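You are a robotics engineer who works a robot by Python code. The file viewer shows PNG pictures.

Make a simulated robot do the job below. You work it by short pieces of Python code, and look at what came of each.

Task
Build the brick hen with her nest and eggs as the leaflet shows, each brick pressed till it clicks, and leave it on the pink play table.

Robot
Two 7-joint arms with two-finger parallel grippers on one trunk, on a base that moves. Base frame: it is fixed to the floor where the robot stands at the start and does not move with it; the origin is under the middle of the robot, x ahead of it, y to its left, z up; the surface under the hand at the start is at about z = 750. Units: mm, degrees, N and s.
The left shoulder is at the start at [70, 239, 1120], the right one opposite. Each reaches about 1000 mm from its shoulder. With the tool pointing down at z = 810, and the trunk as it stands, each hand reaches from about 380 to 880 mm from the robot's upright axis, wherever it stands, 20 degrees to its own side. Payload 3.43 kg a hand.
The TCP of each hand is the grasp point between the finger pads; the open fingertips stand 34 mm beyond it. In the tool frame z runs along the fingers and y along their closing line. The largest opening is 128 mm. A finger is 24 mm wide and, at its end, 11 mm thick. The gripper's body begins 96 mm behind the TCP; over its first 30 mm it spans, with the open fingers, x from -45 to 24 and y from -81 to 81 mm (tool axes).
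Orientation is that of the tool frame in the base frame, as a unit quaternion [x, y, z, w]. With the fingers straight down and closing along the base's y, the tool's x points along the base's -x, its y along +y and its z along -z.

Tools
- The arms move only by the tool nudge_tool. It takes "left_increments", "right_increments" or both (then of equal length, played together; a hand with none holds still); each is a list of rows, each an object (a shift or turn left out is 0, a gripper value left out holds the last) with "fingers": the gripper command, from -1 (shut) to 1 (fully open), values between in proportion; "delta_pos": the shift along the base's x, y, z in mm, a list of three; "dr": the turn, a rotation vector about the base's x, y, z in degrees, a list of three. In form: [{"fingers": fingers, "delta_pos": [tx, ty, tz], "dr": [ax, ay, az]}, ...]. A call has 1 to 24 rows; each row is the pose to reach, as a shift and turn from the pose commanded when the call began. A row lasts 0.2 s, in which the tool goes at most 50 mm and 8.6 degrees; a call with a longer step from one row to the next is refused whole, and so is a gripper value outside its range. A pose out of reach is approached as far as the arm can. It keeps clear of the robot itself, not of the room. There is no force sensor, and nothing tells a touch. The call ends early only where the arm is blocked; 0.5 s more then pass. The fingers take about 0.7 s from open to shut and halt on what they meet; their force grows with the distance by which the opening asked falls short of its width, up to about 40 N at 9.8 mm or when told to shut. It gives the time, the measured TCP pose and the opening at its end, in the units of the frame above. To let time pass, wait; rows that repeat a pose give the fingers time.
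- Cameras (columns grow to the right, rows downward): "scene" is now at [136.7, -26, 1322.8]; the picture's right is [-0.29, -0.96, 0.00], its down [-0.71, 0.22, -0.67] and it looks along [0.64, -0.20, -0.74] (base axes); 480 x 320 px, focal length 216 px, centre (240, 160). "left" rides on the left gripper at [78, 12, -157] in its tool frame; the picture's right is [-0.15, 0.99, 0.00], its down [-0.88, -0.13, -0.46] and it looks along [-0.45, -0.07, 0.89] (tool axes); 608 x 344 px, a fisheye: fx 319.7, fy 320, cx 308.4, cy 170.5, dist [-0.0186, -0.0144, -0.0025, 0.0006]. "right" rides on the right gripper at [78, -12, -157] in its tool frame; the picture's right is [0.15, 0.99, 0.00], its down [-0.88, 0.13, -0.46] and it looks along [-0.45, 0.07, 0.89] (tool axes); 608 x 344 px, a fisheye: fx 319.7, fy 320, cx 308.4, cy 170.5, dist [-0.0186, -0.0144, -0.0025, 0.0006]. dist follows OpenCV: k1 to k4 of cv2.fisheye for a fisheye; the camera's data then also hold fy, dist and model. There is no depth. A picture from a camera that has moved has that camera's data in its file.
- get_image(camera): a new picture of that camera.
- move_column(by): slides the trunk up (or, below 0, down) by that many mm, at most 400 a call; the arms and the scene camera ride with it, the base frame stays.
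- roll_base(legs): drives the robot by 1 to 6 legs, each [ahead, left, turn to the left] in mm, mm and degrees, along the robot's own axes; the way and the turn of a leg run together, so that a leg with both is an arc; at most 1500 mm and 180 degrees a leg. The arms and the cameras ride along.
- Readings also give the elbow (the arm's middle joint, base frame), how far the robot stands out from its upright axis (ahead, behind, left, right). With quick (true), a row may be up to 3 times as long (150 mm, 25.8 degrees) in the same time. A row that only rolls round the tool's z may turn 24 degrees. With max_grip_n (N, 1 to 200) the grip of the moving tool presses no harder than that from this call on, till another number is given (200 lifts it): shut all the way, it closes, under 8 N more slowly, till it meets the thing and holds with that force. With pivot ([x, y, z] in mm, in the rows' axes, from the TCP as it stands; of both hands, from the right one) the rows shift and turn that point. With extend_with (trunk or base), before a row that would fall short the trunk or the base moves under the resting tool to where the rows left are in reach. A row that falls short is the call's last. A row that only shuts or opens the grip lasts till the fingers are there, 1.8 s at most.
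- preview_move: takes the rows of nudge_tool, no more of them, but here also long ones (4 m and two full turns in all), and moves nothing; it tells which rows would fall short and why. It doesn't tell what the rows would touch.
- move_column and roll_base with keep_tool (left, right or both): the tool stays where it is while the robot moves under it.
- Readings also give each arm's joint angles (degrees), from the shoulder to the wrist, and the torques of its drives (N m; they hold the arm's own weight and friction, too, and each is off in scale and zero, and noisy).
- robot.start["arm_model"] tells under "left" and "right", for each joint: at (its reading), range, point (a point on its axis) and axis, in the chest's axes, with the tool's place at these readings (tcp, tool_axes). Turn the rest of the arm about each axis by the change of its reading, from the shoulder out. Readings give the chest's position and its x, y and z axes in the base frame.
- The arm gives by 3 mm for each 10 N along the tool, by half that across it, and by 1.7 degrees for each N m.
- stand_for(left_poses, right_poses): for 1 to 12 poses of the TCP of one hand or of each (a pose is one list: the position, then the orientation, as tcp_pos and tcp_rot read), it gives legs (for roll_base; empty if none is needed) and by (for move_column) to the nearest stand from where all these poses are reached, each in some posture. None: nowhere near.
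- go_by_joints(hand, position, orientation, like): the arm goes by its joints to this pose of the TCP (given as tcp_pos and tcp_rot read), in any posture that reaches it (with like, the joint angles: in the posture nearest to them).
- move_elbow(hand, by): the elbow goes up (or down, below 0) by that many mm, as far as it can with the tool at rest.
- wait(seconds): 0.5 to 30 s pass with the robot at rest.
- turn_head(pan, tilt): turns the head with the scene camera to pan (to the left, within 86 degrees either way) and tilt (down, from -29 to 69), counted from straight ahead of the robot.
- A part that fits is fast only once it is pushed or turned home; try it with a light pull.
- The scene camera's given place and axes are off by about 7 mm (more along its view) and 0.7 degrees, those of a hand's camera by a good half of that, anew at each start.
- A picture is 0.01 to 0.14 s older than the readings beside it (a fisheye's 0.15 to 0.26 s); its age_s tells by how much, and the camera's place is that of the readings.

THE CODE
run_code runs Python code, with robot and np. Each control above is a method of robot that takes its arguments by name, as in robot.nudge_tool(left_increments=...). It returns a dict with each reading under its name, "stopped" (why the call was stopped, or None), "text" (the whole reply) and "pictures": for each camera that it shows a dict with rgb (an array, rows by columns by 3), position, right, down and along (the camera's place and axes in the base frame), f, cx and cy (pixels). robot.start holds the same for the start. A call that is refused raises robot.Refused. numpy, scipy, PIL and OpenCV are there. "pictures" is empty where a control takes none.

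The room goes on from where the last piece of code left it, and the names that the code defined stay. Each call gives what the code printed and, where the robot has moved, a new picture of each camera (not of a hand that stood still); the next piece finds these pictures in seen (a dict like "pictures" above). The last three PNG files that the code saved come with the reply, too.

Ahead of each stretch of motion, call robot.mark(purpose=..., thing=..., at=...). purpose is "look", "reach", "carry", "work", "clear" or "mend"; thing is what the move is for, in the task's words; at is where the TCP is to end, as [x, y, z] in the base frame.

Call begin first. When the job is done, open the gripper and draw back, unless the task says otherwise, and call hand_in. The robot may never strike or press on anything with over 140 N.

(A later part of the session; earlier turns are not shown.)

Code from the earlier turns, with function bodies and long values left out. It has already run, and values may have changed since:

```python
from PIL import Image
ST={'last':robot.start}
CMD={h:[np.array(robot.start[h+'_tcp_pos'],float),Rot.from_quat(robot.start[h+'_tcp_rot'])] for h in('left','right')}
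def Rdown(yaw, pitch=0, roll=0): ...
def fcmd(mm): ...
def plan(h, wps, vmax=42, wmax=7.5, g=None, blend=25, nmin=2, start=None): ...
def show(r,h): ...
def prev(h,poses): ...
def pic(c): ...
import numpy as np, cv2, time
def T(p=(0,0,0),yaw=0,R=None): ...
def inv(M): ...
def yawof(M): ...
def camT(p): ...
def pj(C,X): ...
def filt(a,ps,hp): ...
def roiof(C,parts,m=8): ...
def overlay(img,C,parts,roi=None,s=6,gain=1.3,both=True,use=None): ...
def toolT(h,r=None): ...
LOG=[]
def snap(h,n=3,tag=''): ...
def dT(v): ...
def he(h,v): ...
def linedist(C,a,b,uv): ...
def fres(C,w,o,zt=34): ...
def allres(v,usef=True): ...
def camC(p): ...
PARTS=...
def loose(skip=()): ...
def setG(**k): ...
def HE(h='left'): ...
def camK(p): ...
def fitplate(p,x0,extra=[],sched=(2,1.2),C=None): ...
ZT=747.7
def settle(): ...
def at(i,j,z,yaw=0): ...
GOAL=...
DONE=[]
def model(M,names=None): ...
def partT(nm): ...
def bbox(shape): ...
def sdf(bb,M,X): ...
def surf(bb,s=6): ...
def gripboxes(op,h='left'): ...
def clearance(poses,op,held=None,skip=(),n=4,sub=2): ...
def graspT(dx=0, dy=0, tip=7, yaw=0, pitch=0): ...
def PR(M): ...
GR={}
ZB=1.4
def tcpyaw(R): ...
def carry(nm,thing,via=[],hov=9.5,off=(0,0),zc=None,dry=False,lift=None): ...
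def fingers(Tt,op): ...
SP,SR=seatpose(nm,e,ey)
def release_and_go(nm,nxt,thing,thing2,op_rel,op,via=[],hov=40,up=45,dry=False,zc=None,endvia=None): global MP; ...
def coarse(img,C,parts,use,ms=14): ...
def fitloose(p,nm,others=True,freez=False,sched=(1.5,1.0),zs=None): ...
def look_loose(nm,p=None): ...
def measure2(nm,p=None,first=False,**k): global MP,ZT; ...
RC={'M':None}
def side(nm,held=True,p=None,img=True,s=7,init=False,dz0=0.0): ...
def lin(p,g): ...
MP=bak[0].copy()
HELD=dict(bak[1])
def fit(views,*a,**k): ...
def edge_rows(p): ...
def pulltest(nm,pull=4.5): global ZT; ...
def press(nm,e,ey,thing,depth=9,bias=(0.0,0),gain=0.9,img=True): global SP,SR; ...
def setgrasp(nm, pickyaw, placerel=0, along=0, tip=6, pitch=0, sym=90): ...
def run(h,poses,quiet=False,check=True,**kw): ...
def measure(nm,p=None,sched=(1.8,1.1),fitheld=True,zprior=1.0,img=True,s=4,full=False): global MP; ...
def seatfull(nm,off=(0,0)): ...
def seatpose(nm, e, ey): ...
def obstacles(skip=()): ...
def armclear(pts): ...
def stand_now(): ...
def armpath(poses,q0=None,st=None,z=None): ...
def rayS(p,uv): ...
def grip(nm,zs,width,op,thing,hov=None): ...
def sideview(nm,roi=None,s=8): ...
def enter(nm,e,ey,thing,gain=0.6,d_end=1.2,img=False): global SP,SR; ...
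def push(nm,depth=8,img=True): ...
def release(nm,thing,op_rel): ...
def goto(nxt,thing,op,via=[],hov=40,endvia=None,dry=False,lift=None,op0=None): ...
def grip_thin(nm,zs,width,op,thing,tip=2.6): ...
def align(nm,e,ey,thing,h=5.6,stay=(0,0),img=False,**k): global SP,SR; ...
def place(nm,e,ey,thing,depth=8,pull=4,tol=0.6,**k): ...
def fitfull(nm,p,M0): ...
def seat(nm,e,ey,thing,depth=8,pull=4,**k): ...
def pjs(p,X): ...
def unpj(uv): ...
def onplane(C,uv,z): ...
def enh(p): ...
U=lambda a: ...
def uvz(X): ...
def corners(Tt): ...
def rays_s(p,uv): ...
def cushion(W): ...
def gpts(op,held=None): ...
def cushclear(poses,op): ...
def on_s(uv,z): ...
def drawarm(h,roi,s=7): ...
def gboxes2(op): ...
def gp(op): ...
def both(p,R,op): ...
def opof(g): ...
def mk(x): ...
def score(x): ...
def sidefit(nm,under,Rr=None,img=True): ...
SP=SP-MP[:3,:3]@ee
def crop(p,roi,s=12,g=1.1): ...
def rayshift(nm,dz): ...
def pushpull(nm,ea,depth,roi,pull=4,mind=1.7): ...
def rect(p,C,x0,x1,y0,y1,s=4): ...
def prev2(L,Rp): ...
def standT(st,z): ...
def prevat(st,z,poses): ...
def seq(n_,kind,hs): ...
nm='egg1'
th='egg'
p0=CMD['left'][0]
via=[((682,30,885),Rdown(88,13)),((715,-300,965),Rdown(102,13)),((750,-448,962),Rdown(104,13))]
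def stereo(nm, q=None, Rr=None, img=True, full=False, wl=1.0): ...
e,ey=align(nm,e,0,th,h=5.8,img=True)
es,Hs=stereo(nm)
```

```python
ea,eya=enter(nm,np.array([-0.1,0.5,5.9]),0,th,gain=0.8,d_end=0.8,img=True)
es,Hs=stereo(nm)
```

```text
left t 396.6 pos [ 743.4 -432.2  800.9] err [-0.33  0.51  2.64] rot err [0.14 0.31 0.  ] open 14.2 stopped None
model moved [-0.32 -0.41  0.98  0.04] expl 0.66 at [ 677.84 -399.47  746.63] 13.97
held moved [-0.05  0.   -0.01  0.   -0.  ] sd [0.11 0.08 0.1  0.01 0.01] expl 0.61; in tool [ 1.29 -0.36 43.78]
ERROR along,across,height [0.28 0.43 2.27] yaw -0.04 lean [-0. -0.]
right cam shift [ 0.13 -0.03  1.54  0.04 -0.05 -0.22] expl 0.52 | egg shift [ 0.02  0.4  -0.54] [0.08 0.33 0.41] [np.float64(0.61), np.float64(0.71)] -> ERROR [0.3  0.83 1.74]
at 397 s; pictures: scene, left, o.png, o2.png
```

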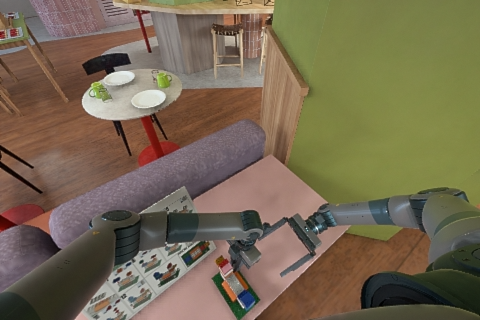

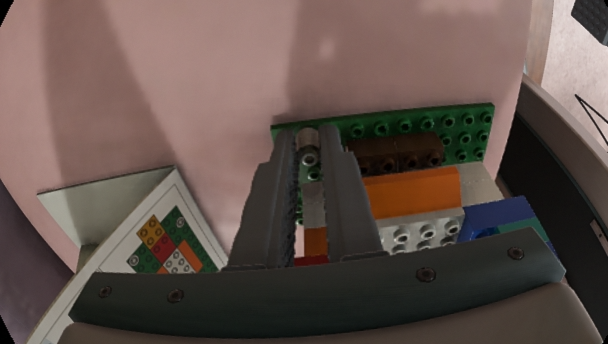

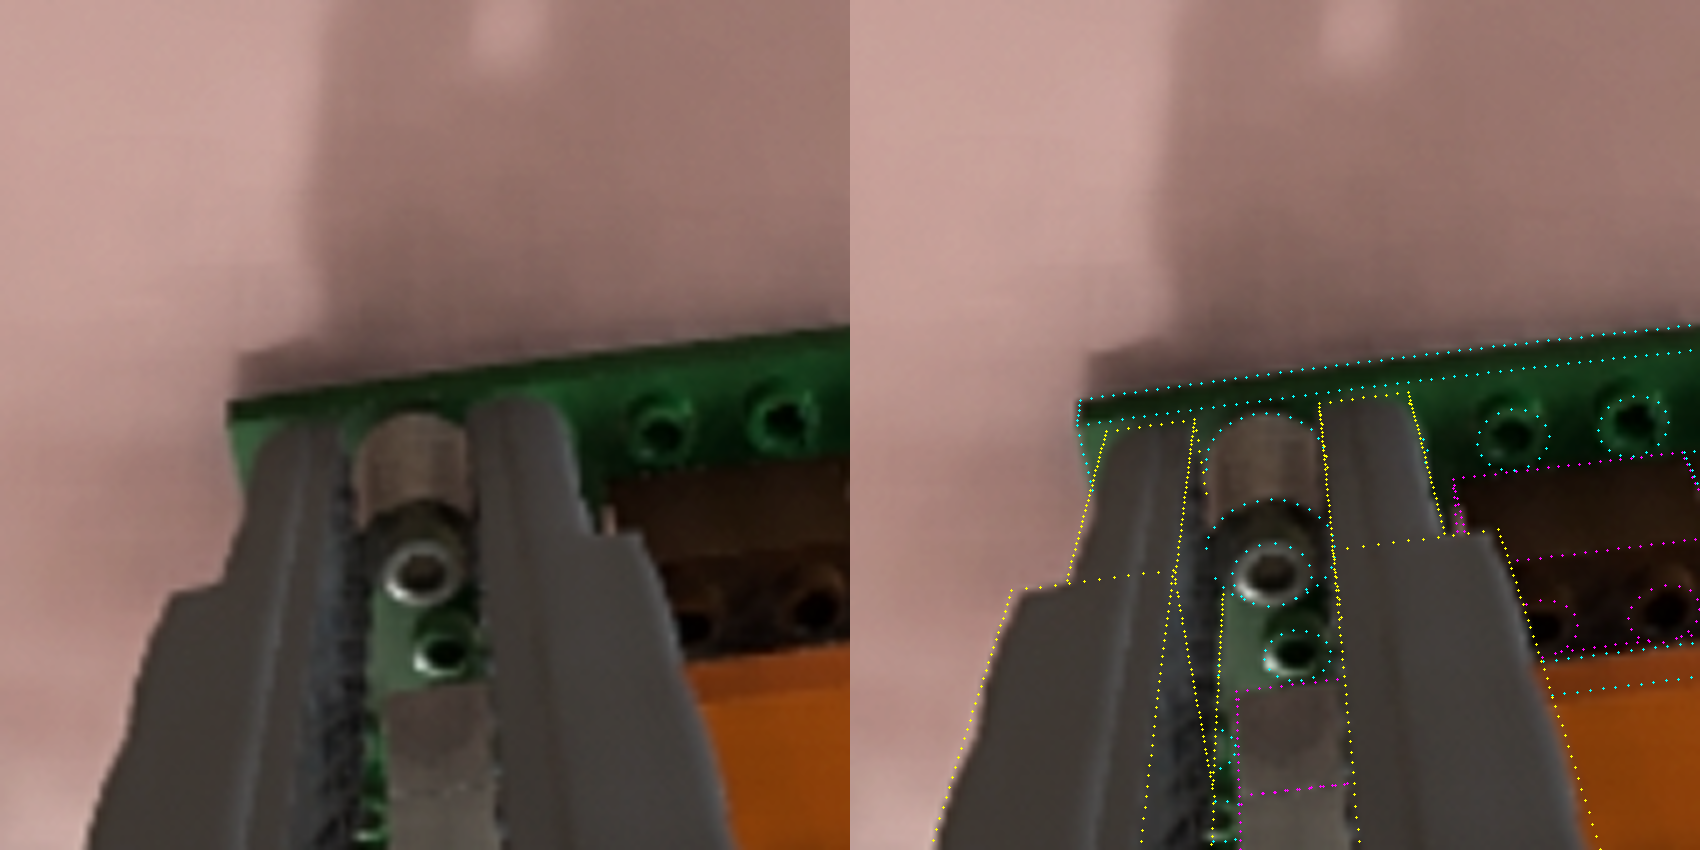

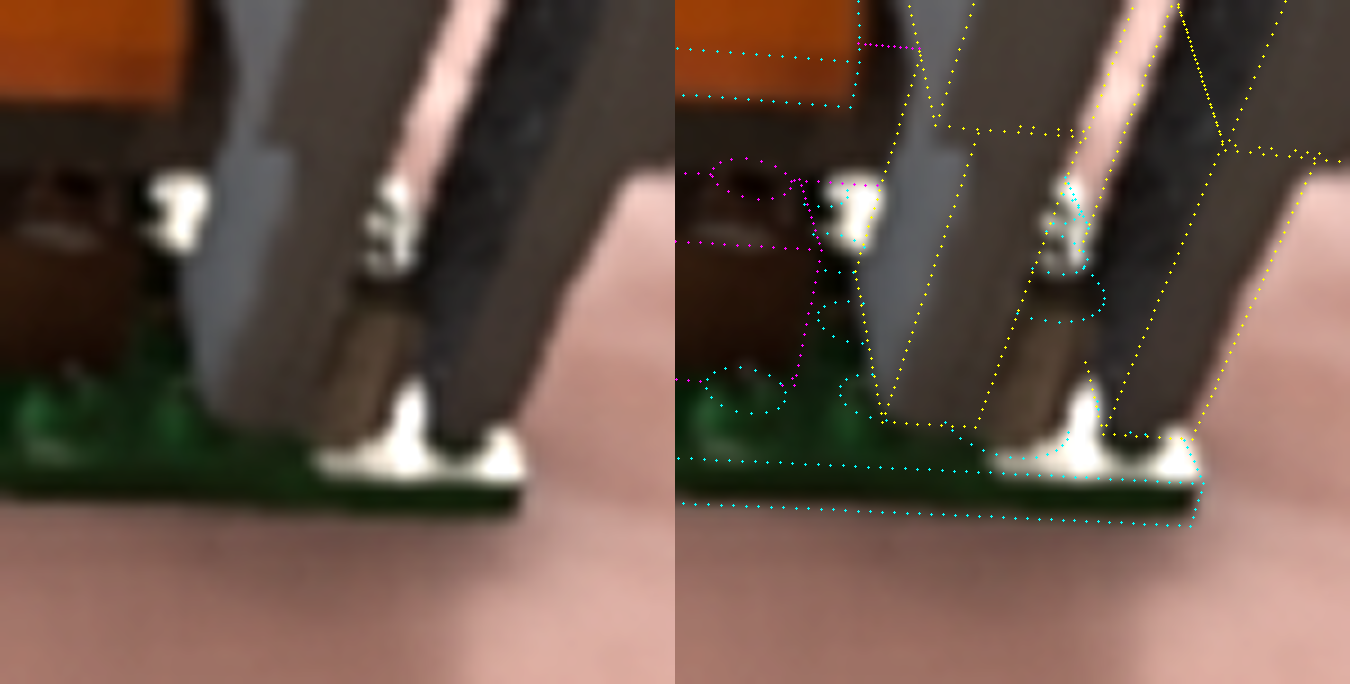

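```python
ROI=(340,110,400,170)
before=snap('right',5)
e1,ey1=push(nm,4.5,img=True);print('drop %.2f'%(ea[2]-e1[2]))
after=snap('right',5)
Image.fromarray(np.concatenate([crop(before,ROI,12,1.6),crop(after,ROI,12,1.6)],1)).save('a.png')
```

```text
left t 397.9 pos [ 742.6 -431.8  797. ] err [-1.13  0.91  4.04] rot err [ 0.38  0.27 -0.1 ] open 14.2 stopped None
model moved [ 0.06  0.08  0.23 -0.06] expl 0.65 at [ 677.87 -399.37  744.48] 13.91
held moved [-0.09 -0.02  0.05  0.    0.  ] sd [0.12 0.09 0.1  0.01 0.01] expl 0.51; in tool [ 1.37 -0.38 43.71]
ERROR along,across,height [ 0.28  0.31 -0.83] yaw 0.02 lean [-0.  0.]
drop 3.10
at 398 s; pictures: scene, left, o.png, a.png
```

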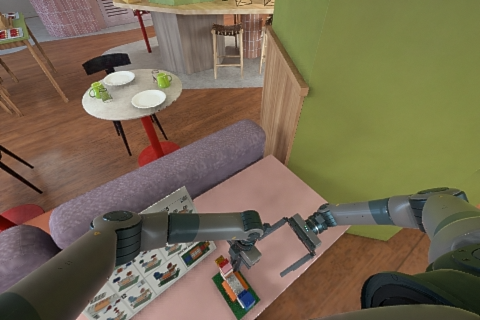

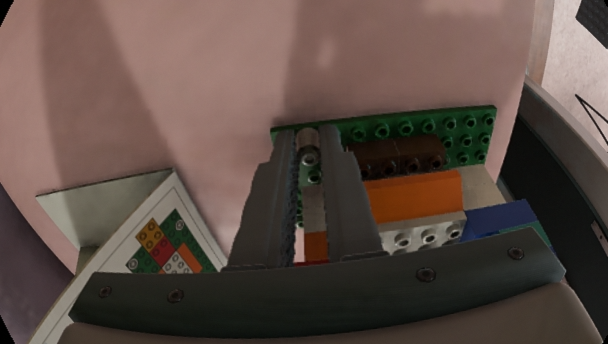

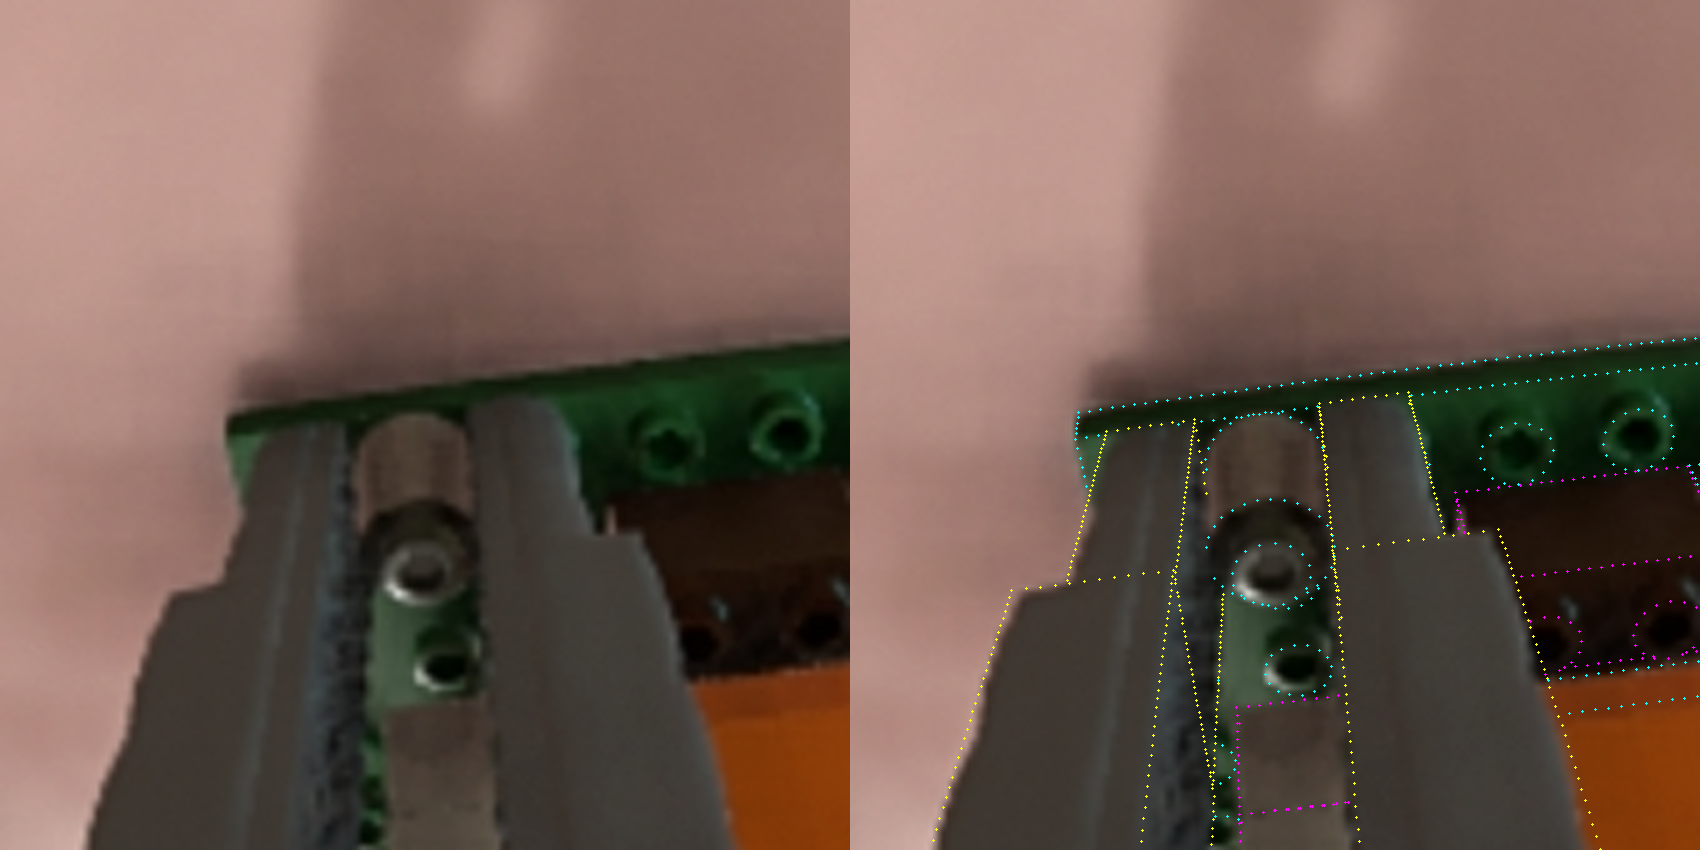

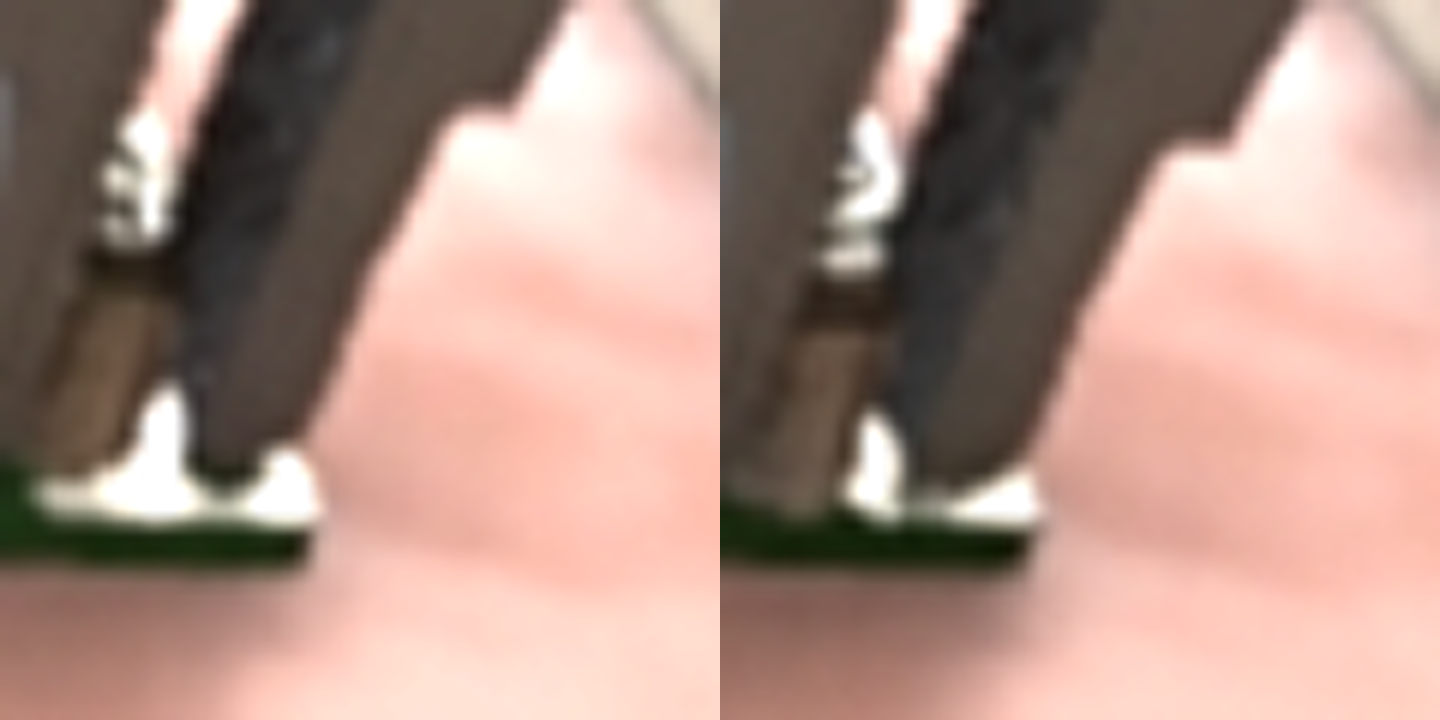

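```python
def edge3(p):
    C=RC['C'];out=[]
    for i0,i1 in((-76,-56),(-20,10),(55,76)):
        X=(np.c_[np.linspace(i0,i1,12),np.full(12,-48),np.zeros(12),np.ones(12)]@T([MP[0,3],MP[1,3],ZT],yawof(MP)).T)[:,:3];uv=pj(C,X)
        if 'ref' not in ST: ST['ref']={}
        uv=ST['ref'].setdefault(i0,uv)
        dv=np.arange(-9,5,.25);im=p['rgb'][...,0].astype(np.float32)
        pr=cv2.remap(im,np.repeat(uv[:,:1],len(dv),1).astype(np.float32),(uv[:,1:]+dv).astype(np.float32),cv2.INTER_LINEAR).mean(0)
        g=np.gradient(pr);g[:12]=0;k=np.argmax(g);s=slice(max(k-5,0),k+6);out.append((g[s]*dv[s]).sum()/g[s].sum()+uv[:,1].mean())
    return np.array(out)
def eggpull(nm,pull,roi):
    ST.pop('ref',None);A=snap('right',5);a=edge3(A)
    run('left',[(SP+[0,0,d],SR,None) for d in(-2,0.5,pull)],quiet=True);settle();show(ST['last'],'left')
    B=snap('right',5);print('PULL: plate edge rose by px (tail, middle, head)',a-edge3(B))
    Image.fromarray(np.concatenate([crop(A,roi,9,1.4),crop(B,roi,9,1.4)],0)).save('a.png')
    return measure2(nm,fitheld=False,img=False,sched=(2,1.5,1))
e2,_=eggpull(nm,2.4,(205,115,385,170))
```

```text
left t 399.5 pos [ 742.  -432.3  799.4] err [-1.73  0.41 -0.46] rot err [-0.01  0.12  0.06] open 14.2 stopped None
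PULL: plate edge rose by px (tail, middle, head) [1.37 2.12 2.12]
model moved [-0.35  0.32  1.8   0.35] expl 0.52 at [ 677.45 -399.15  750.55] 14.26

ERROR along,across,height [ 0.39 -0.35  0.  ] yaw -0.33 lean [0. 0.]
at 399 s; pictures: scene, left, a.png
```

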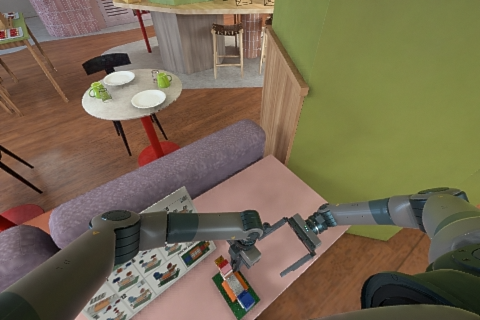

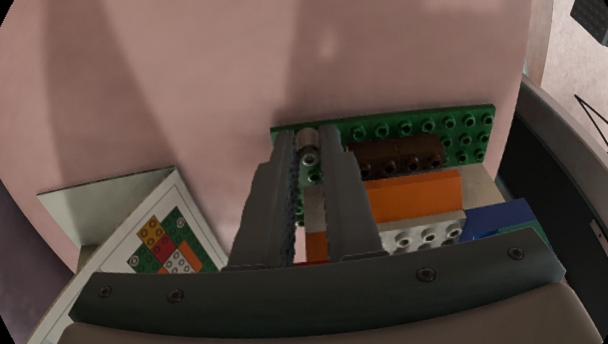

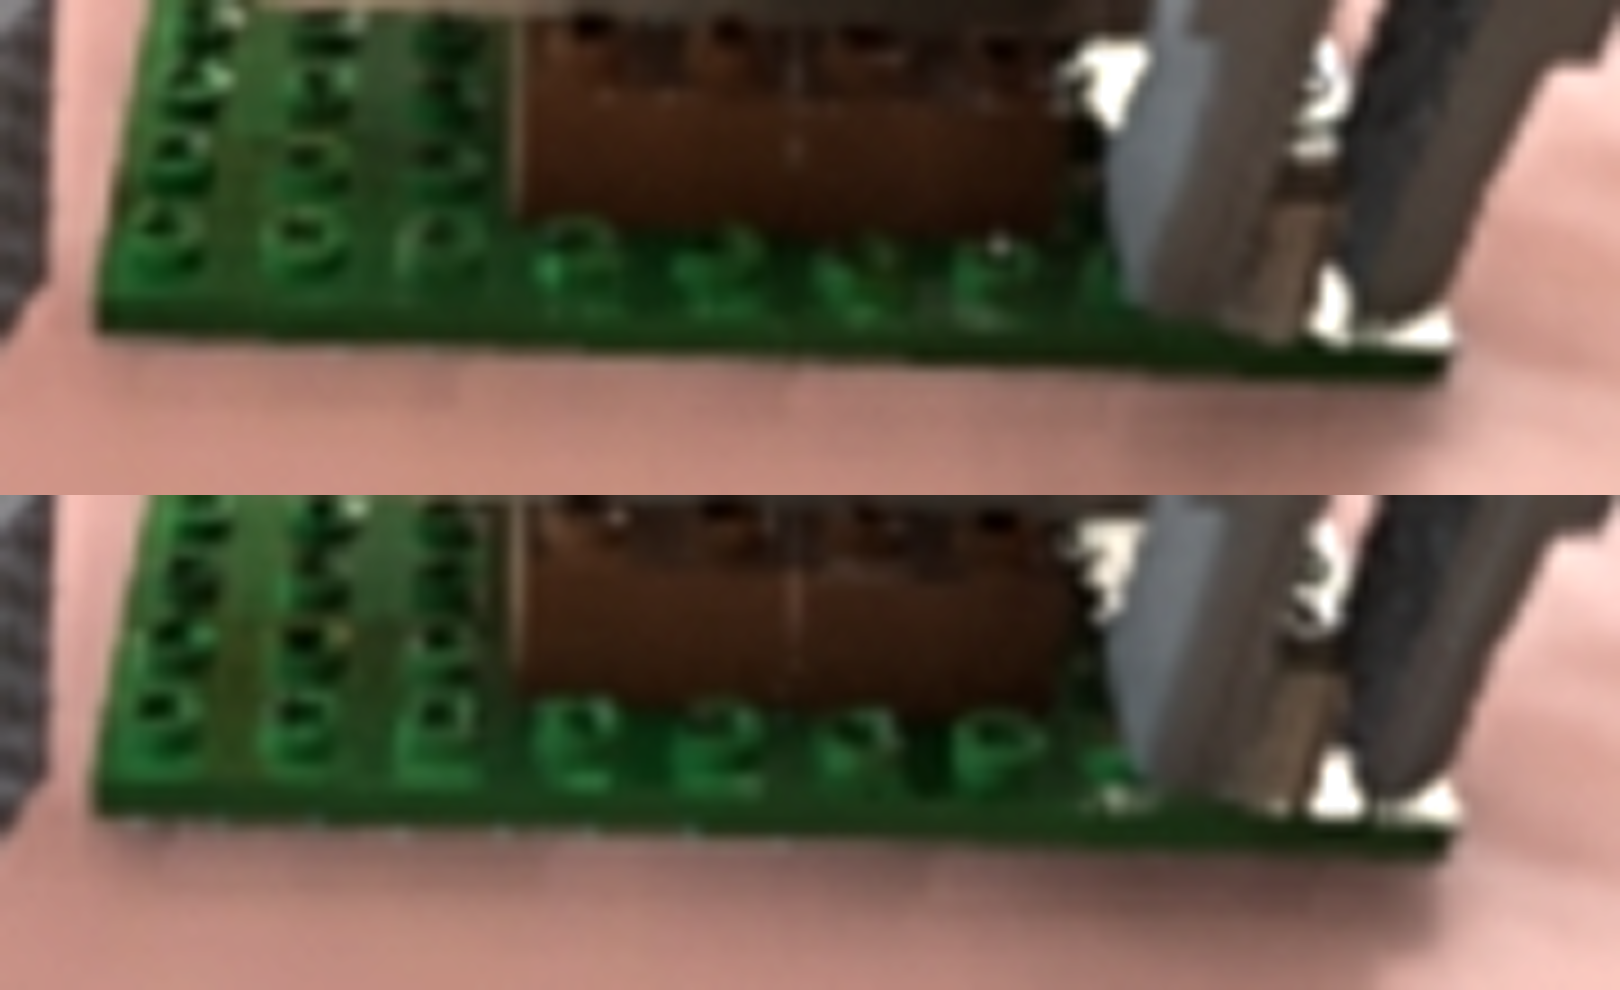

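```python
release('egg1',th,20.5);show(ST['last'],'left')
nm='egg2'
for py in(0,-15,-30):
    setgrasp(nm,py,placerel=-90,along=0.5,tip=9.5,pitch=13,sym=0);p,R=PR(partT(nm)@GR[nm]);pl=[(p+[0,0,d],R,0) for d in(60,40,20,0)]
    print([np.round(both(a,b,34)) for a,b,_ in pl],armpath(pl,q0=np.array([70,40,-110,100,-110,55,-110]))[0],clearance(pl,34,skip=(nm,),n=3))
setgrasp(nm,-10,placerel=-90,along=0.5,tip=9.5,pitch=13,sym=0);p,R=PR(partT(nm)@GR[nm])
p0=CMD['left'][0];A=MP[:3,:3]
lift=[(p0+A@[0,-7,20],None),(p0+A@[4,-14,70],None),(p0+A@[4,-14,165],None)]
via=[((715,-230,965),Rdown(75,13)),((705,20,915),Rdown(40,13)),((800,175,875),Rdown(10,13))]
pl=plan('left',lift+via+[(p+[-35,25,58],R),(p+[0,0,40],R)],g=lambda k,n:fcmd(20.5 if k<6 else 36),blend=20)
for (a,b,g),c in zip(pl,armpath(pl)[0]): print(a.round(),round(tcpyaw(b)),np.round(both(a,b,opof(g))),c,clearance([(a,b,g)],opof(g),n=2))
prev('left',pl[:24]);prev('left',pl[1::2])
```

```text
left t 400.3 pos [ 743.2 -432.4  798.2] err [-0.53  0.31  1.04] rot err [0.06 0.21 0.07] open 20.0 stopped None
egg2 pick yaw 0.0 place yaw -75.7 part yaw in model -90
[array([36., 31.]), array([36., 38.]), array([36., 37.]), array([36., 35.])] [(48.0, 0), (37.0, 0), (29.0, 0), (27.0, 0)] [('leaflet', (31.1, 0)), ('stand', (48.4, 3)), ('prop', (80.7, 3))]
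egg2 pick yaw -15.0 place yaw -75.7 part yaw in model -75
[array([30., 23.]), array([30., 32.]), array([30., 41.]), array([26., 50.])] [(60.0, 0), (51.0, 0), (44.0, 0), (42.0, 0)] [('leaflet', (23.2, 0)), ('stand', (49.0, 3)), ('prop', (91.2, 3))]
egg2 pick yaw -30.0 place yaw -75.7 part yaw in model -60
[array([26., 33.]), array([26., 41.]), array([26., 49.]), array([14., 57.])] [(74.0, 0), (65.0, 0), (60.0, 0), (58.0, 0)] [('leaflet', (33.4, 0)), ('stand', (50.6, 3)), ('prop', (92.1, 3))]
egg2 pick yaw -10.0 place yaw -75.7 part yaw in model -80
[ 746. -439.  819.] 104 [300.  80.] (112.0, 0) [('MslopeA', (6.1, 0)), ('Megg1', (8.0, 0))]
[ 750. -444.  859.] 104 [308.  97.] (119.0, 0) [('MslopeA', (17.2, 0)), ('Morange', (26.1, 0))]
[ 751. -445.  900.] 104 [321. 117.] (130.0, 0) [('Mred22', (27.5, 0)), ('Mrslope', (27.5, 0))]
[ 751. -445.  941.] 104 [339. 136.] (143.0, 0) [('Mrslope', (32.7, 0)), ('Mred22', (46.0, 0))]
[ 748. -426.  962.] 101 [350. 143.] (149.0, 0) [('Mrslope', (39.6, 0)), ('Mred22', (58.2, 0))]
[ 741. -385.  963.] 96 [353. 139.] (146.0, 0) [('Mrslope', (34.1, 0)), ('Mred22', (53.3, 0))]
[ 734. -345.  963.] 90 [347. 128.] (146.0, 0) [('Mrslope', (41.8, 0)), ('Mred22', (58.7, 0))]
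[ 727. -304.  964.] 85 [344. 124.] (147.0, 0) [('Mrslope', (68.7, 0)), ('Mred22', (80.3, 0))]
[ 721. -264.  965.] 80 [342. 120.] (150.0, 0) [('Mrslope', (102.4, 0)), ('Mred22', (110.6, 0))]
[ 715. -223.  963.] 74 [338. 114.] (152.0, 0) [('leaflet', (114.2, 0)), ('prop', (118.8, 0))]
[ 713. -183.  956.] 68 [330. 103.] (153.0, 0) [('leaflet', (102.9, 0)), ('prop', (107.4, 0))]
[ 712. -143.  948.] 63 [321.  91.] (160.0, 0) [('leaflet', (91.3, 0)), ('prop', (95.8, 0))]
[ 710. -103.  940.] 57 [313.  80.] (165.0, 0) [('leaflet', (80.1, 0)), ('prop', (84.4, 0))]
[708. -62. 931.] 52 [306.  69.] (175.0, 0) [('leaflet', (69.1, 0)), ('prop', (73.5, 0))]
[707. -22. 923.] 46 [299.  58.] (185.0, 0) [('leaflet', (58.4, 0)), ('prop', (72.0, 0))]
[708.  17. 915.] 40 [290.  46.] (187.0, 0) [('leaflet', (45.9, 0)), ('prop', (86.3, 0))]
[725.  52. 907.] 34 [267.  22.] (166.0, 0) [('leaflet', (22.0, 0)), ('prop', (98.7, 0))]
[746.  87. 898.] 27 [241.  28.] (143.0, 0) [('leaflet', (28.2, 0)), ('prop', (102.2, 0))]
[767. 121. 889.] 20 [215.  25.] (127.0, 0) [('leaflet', (25.0, 0)), ('prop', (110.8, 0))]
[788. 155. 880.] 14 [190.  29.] (122.0, 0) [('leaflet', (28.9, 0)), ('stand', (127.3, 0))]
[816. 173. 871.] 7 [156.  37.] (113.0, 0) [('leaflet', (37.3, 0)), ('egg2', (122.7, 0))]
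[855. 169. 861.] 0 [115.  27.] (91.0, 0) [('leaflet', (26.5, 0)), ('egg2', (88.8, 0))]
[894. 165. 851.] -8 [73. 29.] (76.0, 0) [('leaflet', (28.7, 0)), ('egg2', (57.7, 0))]
[928. 149. 837.] -10 [43. 26.] (56.0, 0) [('leaflet', (26.4, 0)), ('egg2', (34.0, 0))]
[941. 139. 830.] -10 [32. 33.] (46.0, 0) [('egg2', (25.1, 0)), ('leaflet', (32.8, 0))]
every row is in reach
every row is in reach
at 400 s; pictures: scene, left
```

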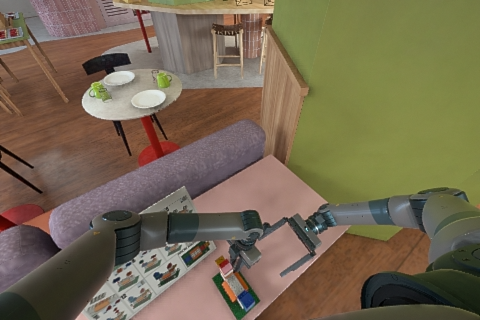

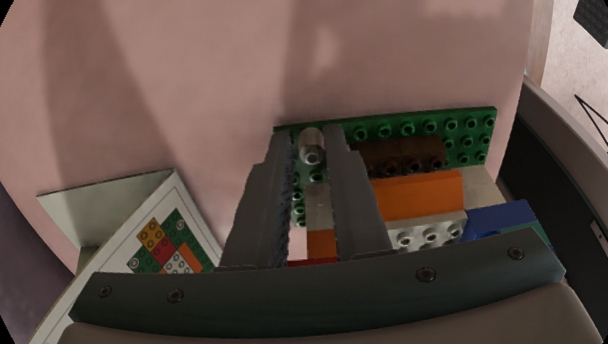

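```python
via=[((715,-230,965),Rdown(75,13)),((685,45,912),Rdown(40,13)),((775,212,875),Rdown(10,13))]
R0_=CMD['left'][1]
first=[(p0+A@[-0.5,-3,8],R0_,None),(p0+A@[-0.5,-8,22],R0_,None)]
sv=CMD['left'];CMD['left']=[first[-1][0],R0_]
pl=plan('left',lift[1:]+via+[(p+[-25,45,55],R),(p+[0,0,40],R)],g=lambda k,n:fcmd(20.5 if k<6 else 36),blend=20);CMD['left']=sv
pl=first+pl
c=np.array([both(a,b,36) for a,b,g in pl]);print(len(pl),c.min(0),c[-10:].round().T,min(armpath(pl)[0]))
assert c.min()>25
robot.mark(purpose='clear',thing=th,at=[float(v) for v in p0+A@[4,-14,165]])
k=7;run('left',pl[:k],quiet=True)
robot.mark(purpose='reach',thing=th,at=[float(v) for v in p])
r=run('left',pl[k:]);settle();show(ST['last'],'left');print(ST['last']['left_joint angles'])
zs=look_loose(nm)
```

```text
28 [31.55 32.82] [[279. 255. 230. 206. 174. 134.  92.  55.  37.  32.]
 [ 50.  59.  56.  71.  78.  61.  52.  51.  34.  33.]] (46.0, 0)
left t 407.6 pos [941.2 138.7 832.8] err [-0.22 -0.19  2.47] rot err [-0.22  0.34  0.04] open 36.2 stopped None
left t 408.1 pos [941.  138.6 832.8] err [-0.42 -0.29  2.47] rot err [-0.22  0.34  0.04] open 36.2 stopped None
[66.1, 65.4, -119.3, 94.0, -125.0, 31.5, -129.5]
egg2 coarse [ 4.71 -1.5 ] 0.53 fit [952.41 136.89 747.73  -0.  ] shift [ 3.96 -0.76  0.03  0.  ] [0.61 0.25 1.09 0.01] 0.41
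table here in command frame 746.6 (reading says 746.6 ) pose [953.06 136.72  -0.  ]
at 408 s; pictures: scene, left, o.png
```

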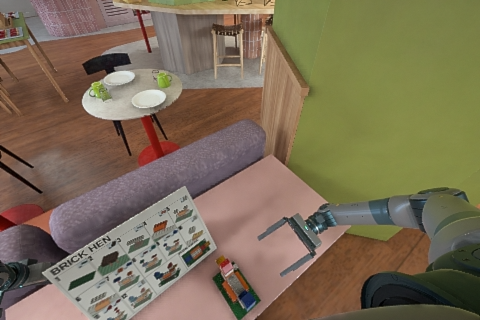

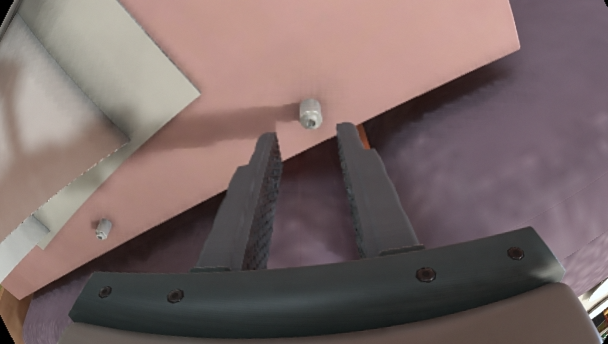

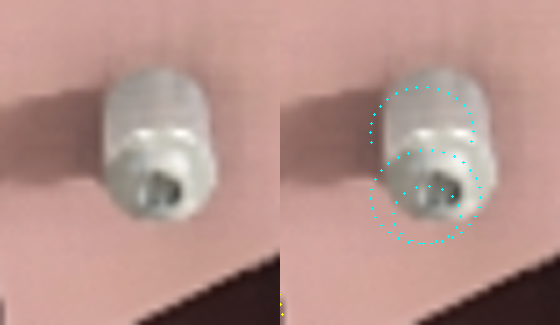

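```python
def fitegg(q,nm,uv,z):
    C=camK(q);X=onplane(C,[uv],z+23.7)[0];fg=fingers(q['cmd'],q['op']+1)
    V=dict(img=q['rgb'],scene=lambda x:(C,[(PARTS[nm][0],T([x[0],x[1],z]))]+fg),use=[0],fm=2)
    x,sd,info=fit([V],X[:2],[.3,.3],iters=5,sched=(0.8,),prior=[2,2]);print(X,x,sd,info[0]['expl'])
    Image.fromarray(overlay(q['rgb'],*V['scene'](x),s=12,use=[0],gain=1.1)).save('o.png');return x
q=snap('left',5,'egg2 hover');x=fitegg(q,nm,(311.7,122.6),746.6);PARTS[nm][1:3]=list(x)
```

```text
[950.1  140.46 770.3 ] [950.66 139.78] [0.27 0.2 ] 0.3924307072528973
at 408 s; pictures: o.png
```

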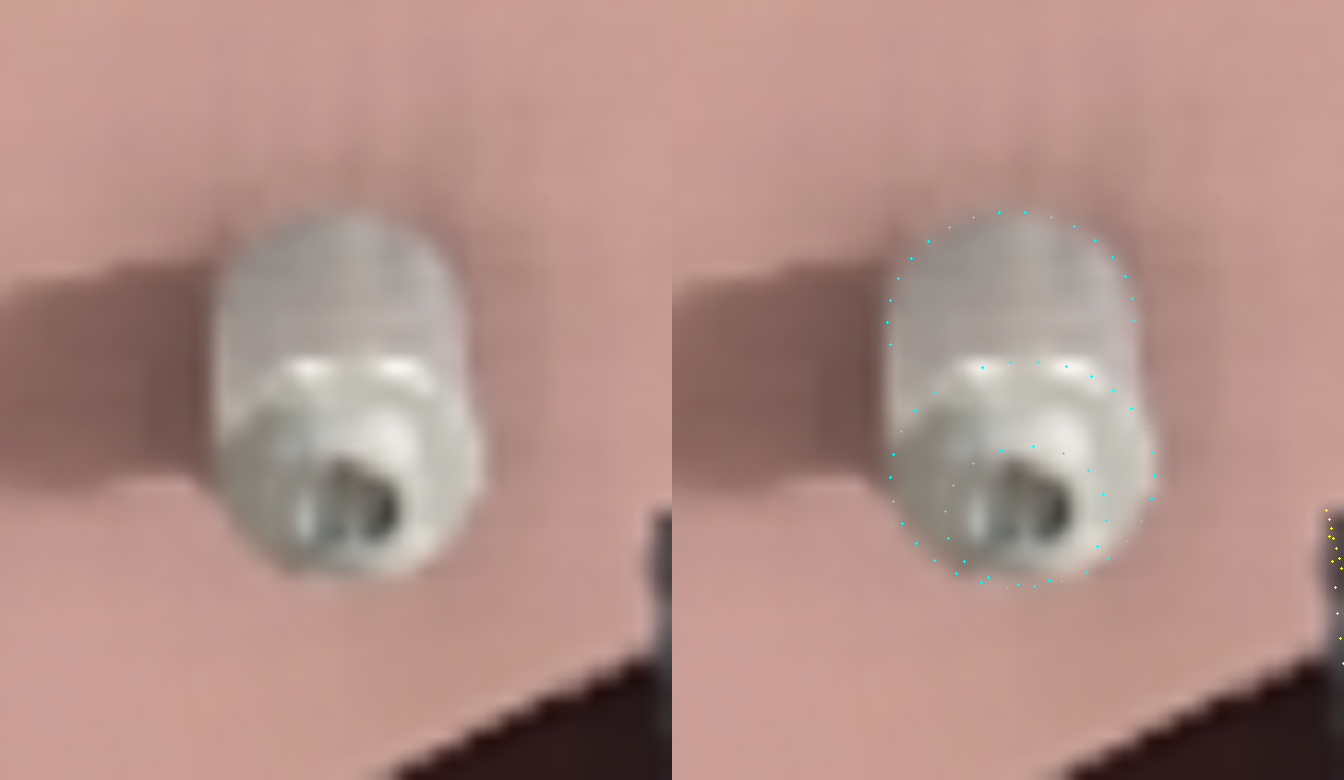

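```python
zs=746.6;M=partT(nm);M[2,3]=zs;p,R=PR(M@GR[nm]);c=both(p,R,36);print(c);assert min(c)>20
r=grip(nm,zs,16,36,th);settle();show(ST['last'],'left');zpick=ST['last']['left_tcp_pos'][2]
q=snap('left',4,'egg2 held');zt=ZT-(q['T'][2,3]-q['cmd'][2,3]-ZB)
x=fitegg(q,nm,(309,159),zt)
H=inv(q['cmd'])@T([x[0],x[1],zt],0);print('egg in tool',H[:3,3],'wanted',inv(GR[nm])[:3,3],zpick);HELD[nm]=inv(GR[nm]).copy();HELD[nm][:3,3]=H[:3,3]
```

```text
(28.449324010416163, 47.624985313655486)
left t 409.9 pos [945.6 141.7 790.1] err [1.98 0.68 0.87] rot err [ 0.34  0.06 -0.01] open 14.1 stopped None
left t 410.4 pos [945.6 141.9 790.1] err [1.98 0.88 0.87] rot err [ 0.34  0.06 -0.01] open 14.1 stopped None
[950.14 139.78 771.93] [949.07 139.55] [0.14 0.2 ] 0.6099664845319243
egg in tool [ 3.75 -0.5  41.21] wanted [ 2.62 -0.   43.14] 790.1
at 410 s; pictures: scene, left, o.png
```

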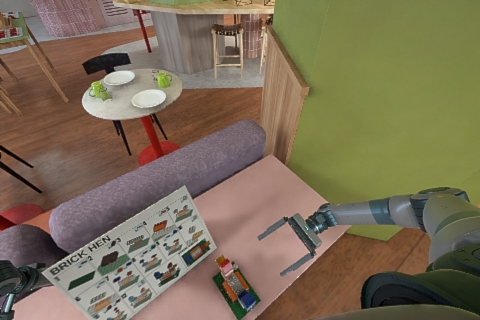

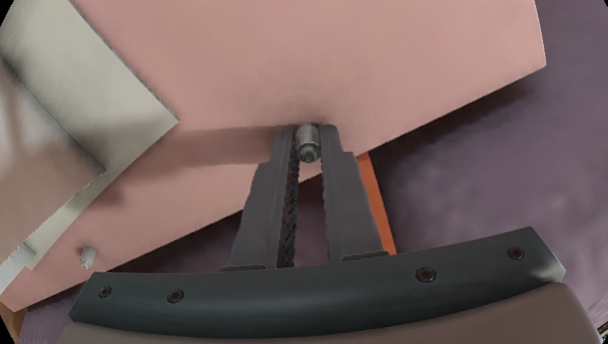

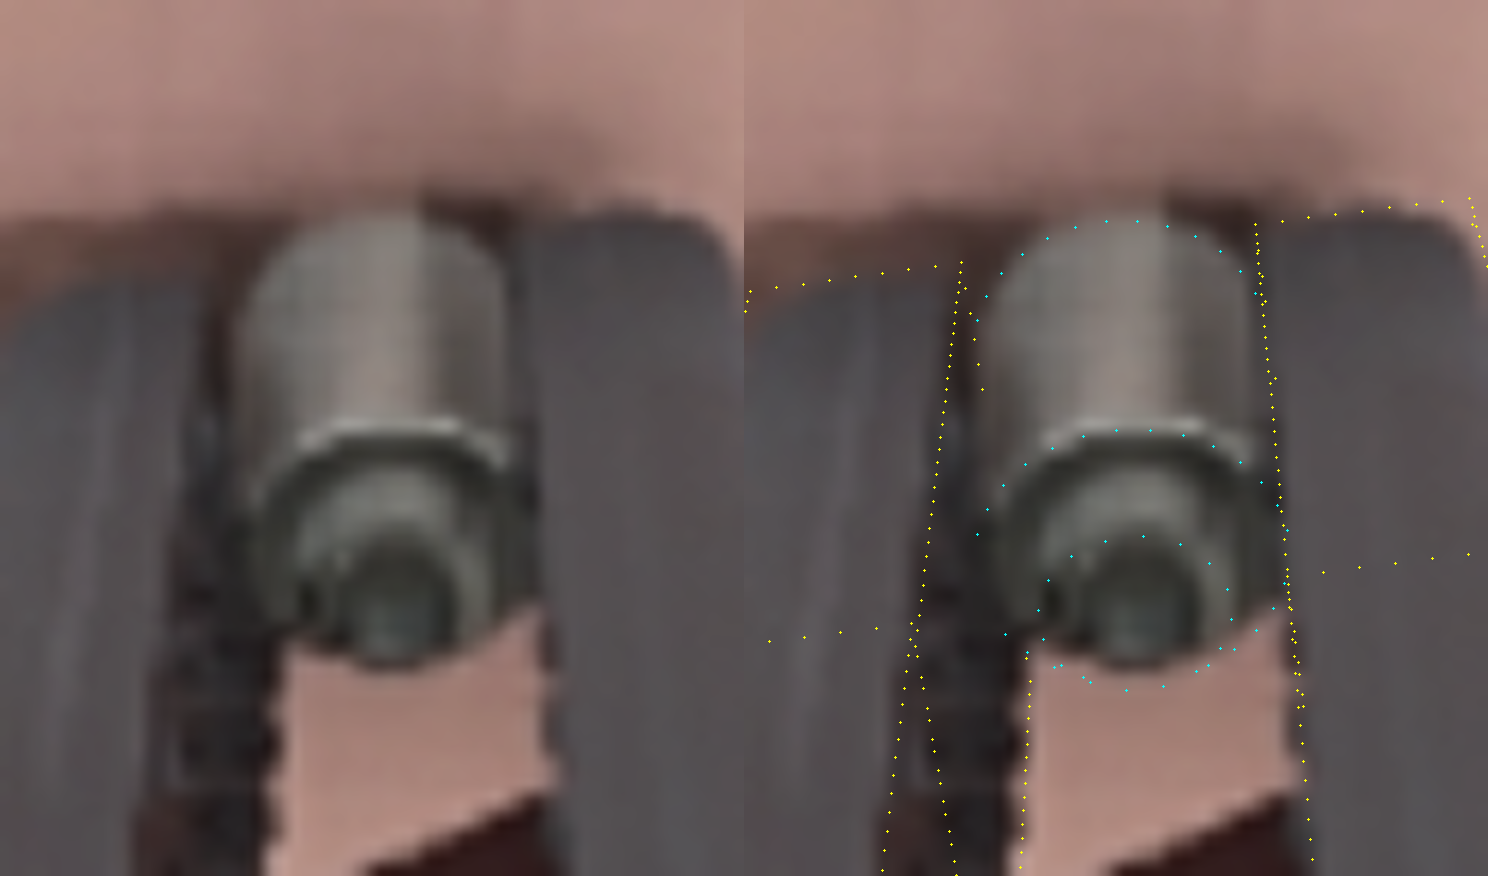

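```python
HELD[nm][:3,3]=[3.9,-0.35,41.8];p0=CMD['left'][0]
via=[(p0+[-30,48,62],Rdown(-10,13)),((775,212,872),Rdown(-8,13)),((680,45,885),Rdown(-15,13)),((700,-200,870),Rdown(-58,13))]
kw=dict(via=via,hov=12,off=(1,6),zc=840,lift=p0+[-3,8,30])
pl=carry(nm,th,dry=True,**kw)
for (a,b,g),c in zip(pl,armpath(pl)[0]): print(a.round(),round(tcpyaw(b)),np.round(both(a,b,15)),c,clearance([(a,b,g)],15,held=(PARTS[nm][0],HELD[nm]),skip=(nm,),n=2))
prev('left',pl[:24]);prev('left',pl[1::2])
```

```text
23 rows; clear [('Mplate', (17.5, 19)), ('Mw28', (18.0, 19)), ('MwB', (18.4, 19)), ('Morange', (22.9, 19))]
[940. 148. 810.] -10 [35. 46.] (48.0, 0) [('leaflet', (45.7, 0)), ('stand', (69.4, 0))]
[924. 171. 837.] -10 [45. 46.] (76.0, 0) [('leaflet', (46.0, 0)), ('stand', (98.8, 0))]
[896. 190. 852.] -10 [69. 53.] (101.0, 0) [('leaflet', (53.1, 0)), ('stand', (122.2, 0))]
[857. 198. 860.] -9 [108.  55.] (120.0, 0) [('leaflet', (55.5, 0)), ('stand', (139.0, 0))]
[817. 205. 866.] -9 [146.  68.] (144.0, 0) [('leaflet', (68.0, 0)), ('stand', (156.8, 0))]
[781. 202. 871.] -8 [182.  78.] (164.0, 0) [('leaflet', (77.7, 0)), ('stand', (165.5, 0))]
[755. 177. 875.] -9 [212.  78.] (167.0, 0) [('leaflet', (77.7, 0)), ('stand', (152.8, 0))]
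[735. 141. 878.] -11 [240.  86.] (167.0, 0) [('leaflet', (85.8, 0)), ('stand', (132.4, 0))]
[714. 105. 880.] -12 [267.  60.] (173.0, 0) [('leaflet', (60.4, 0)), ('stand', (114.6, 0))]
[694.  69. 883.] -14 [294.  56.] (186.0, 0) [('leaflet', (55.6, 0)), ('stand', (100.0, 0))]
[684.  31. 884.] -17 [311.  56.] (194.0, 0) [('leaflet', (55.9, 0)), ('stand', (93.0, 0))]
[684. -10. 882.] -25 [311.  58.] (194.0, 0) [('leaflet', (58.0, 0)), ('prop', (91.1, 0))]
[688. -51. 879.] -32 [309.  64.] (195.0, 0) [('leaflet', (63.5, 0)), ('prop', (72.9, 0))]
[691. -92. 877.] -39 [309.  69.] (196.0, 0) [('leaflet', (69.4, 0)), ('prop', (73.5, 0))]
[ 695. -133.  874.] -46 [309.  76.] (196.0, 0) [('leaflet', (75.6, 0)), ('prop', (79.8, 0))]
[ 698. -175.  871.] -54 [311.  82.] (196.0, 0) [('leaflet', (81.9, 0)), ('prop', (86.6, 0))]
[ 705. -215.  866.] -60 [310.  84.] (192.0, 0) [('leaflet', (84.4, 0)), ('prop', (90.0, 0))]
[ 715. -254.  857.] -65 [306.  82.] (174.0, 0) [('MslopeB', (82.0, 0)), ('leaflet', (82.2, 0))]
[ 725. -293.  848.] -71 [302.  78.] (145.0, 0) [('MslopeB', (45.1, 0)), ('MwB', (54.3, 0))]
[ 734. -326.  834.] -76 [295.  71.] (111.0, 0) [('MwB', (21.9, 0)), ('Mw28', (22.9, 0))]
[ 735. -330.  819.] -76 [291.  63.] (110.0, 0) [('Mw28', (18.0, 0)), ('MwB', (18.4, 0))]
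[ 735. -330.  812.] -76 [290.  60.] (110.0, 0) [('Mplate', (11.5, 0)), ('Mw28', (18.0, 0))]
[ 735. -330.  809.] -76 [289.  59.] (110.0, 0) [('Mplate', (8.5, 0)), ('Mw28', (18.0, 0))]
every row is in reach
every row is in reach
at 410 s; pictures: scene
```

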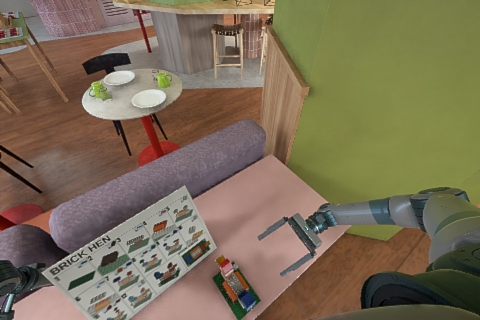

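```python
r=carry(nm,th,**kw);show(ST['last'],'left');print(ST['last']['left_joint angles'])
H0=HELD[nm].copy()
def measE(nm,first=False,zprior=.3,img=True,sched=(1.3,)):
    global MP
    q=snap('left',5,nm+' measure')
    if first:
        n=len(DONE)+1;MP[2,3]=ZT-(q['T'][2,3]-q['cmd'][2,3]-0.6);parts=model(MP)+[(PARTS[nm][0],q['cmd']@HELD[nm])]+fingers(q['cmd'],q['op']+1.2)
        d,sc=coarse(q['rgb'],camK(q),parts,list(range(n)),ms=10);MP[:2,3]+=d;print('coarse',d,sc)
    return measure2(nm,q,zprior=zprior,sched=(1.8,1.1) if first else sched,img=img)
e,ey=measE(nm,first=True)
print('height by the reading',ST['last']['left_tcp_pos'][2]-(zpick+5.9))
```

```text
23 rows; clear [('Mplate', (17.5, 19)), ('Mw28', (18.0, 19)), ('MwB', (18.4, 19)), ('Morange', (22.9, 19))]
left t 417.4 pos [ 736.5 -328.5  810.1] err [1.39 1.16 1.37] rot err [-0.   -0.08  0.14] open 14.1 stopped None
left t 417.9 pos [ 736.5 -328.4  810.2] err [1.39 1.26 1.47] rot err [-0.   -0.08  0.14] open 14.1 stopped None
[41.3, 24.8, -99.7, 111.4, -149.4, 70.1, -151.5]
coarse [-2.62 -2.45] 0.6279401779174805
model moved [ 0.44  0.66  0.82 -1.18] expl 0.67 at [ 675.09 -400.85  747.64] 13.08
held moved [ 0.12  0.27 -0.02 -0.   -0.  ] sd [0.19 0.16 0.29 0.01 0.01] expl 0.80; in tool [ 3.79 -0.08 41.85]
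ERROR along,across,height [ 2.61 10.04 13.06] yaw 1.18 lean [-0.  0.]
height by the reading 14.200000000000045
at 418 s; pictures: scene, left, o.png
```

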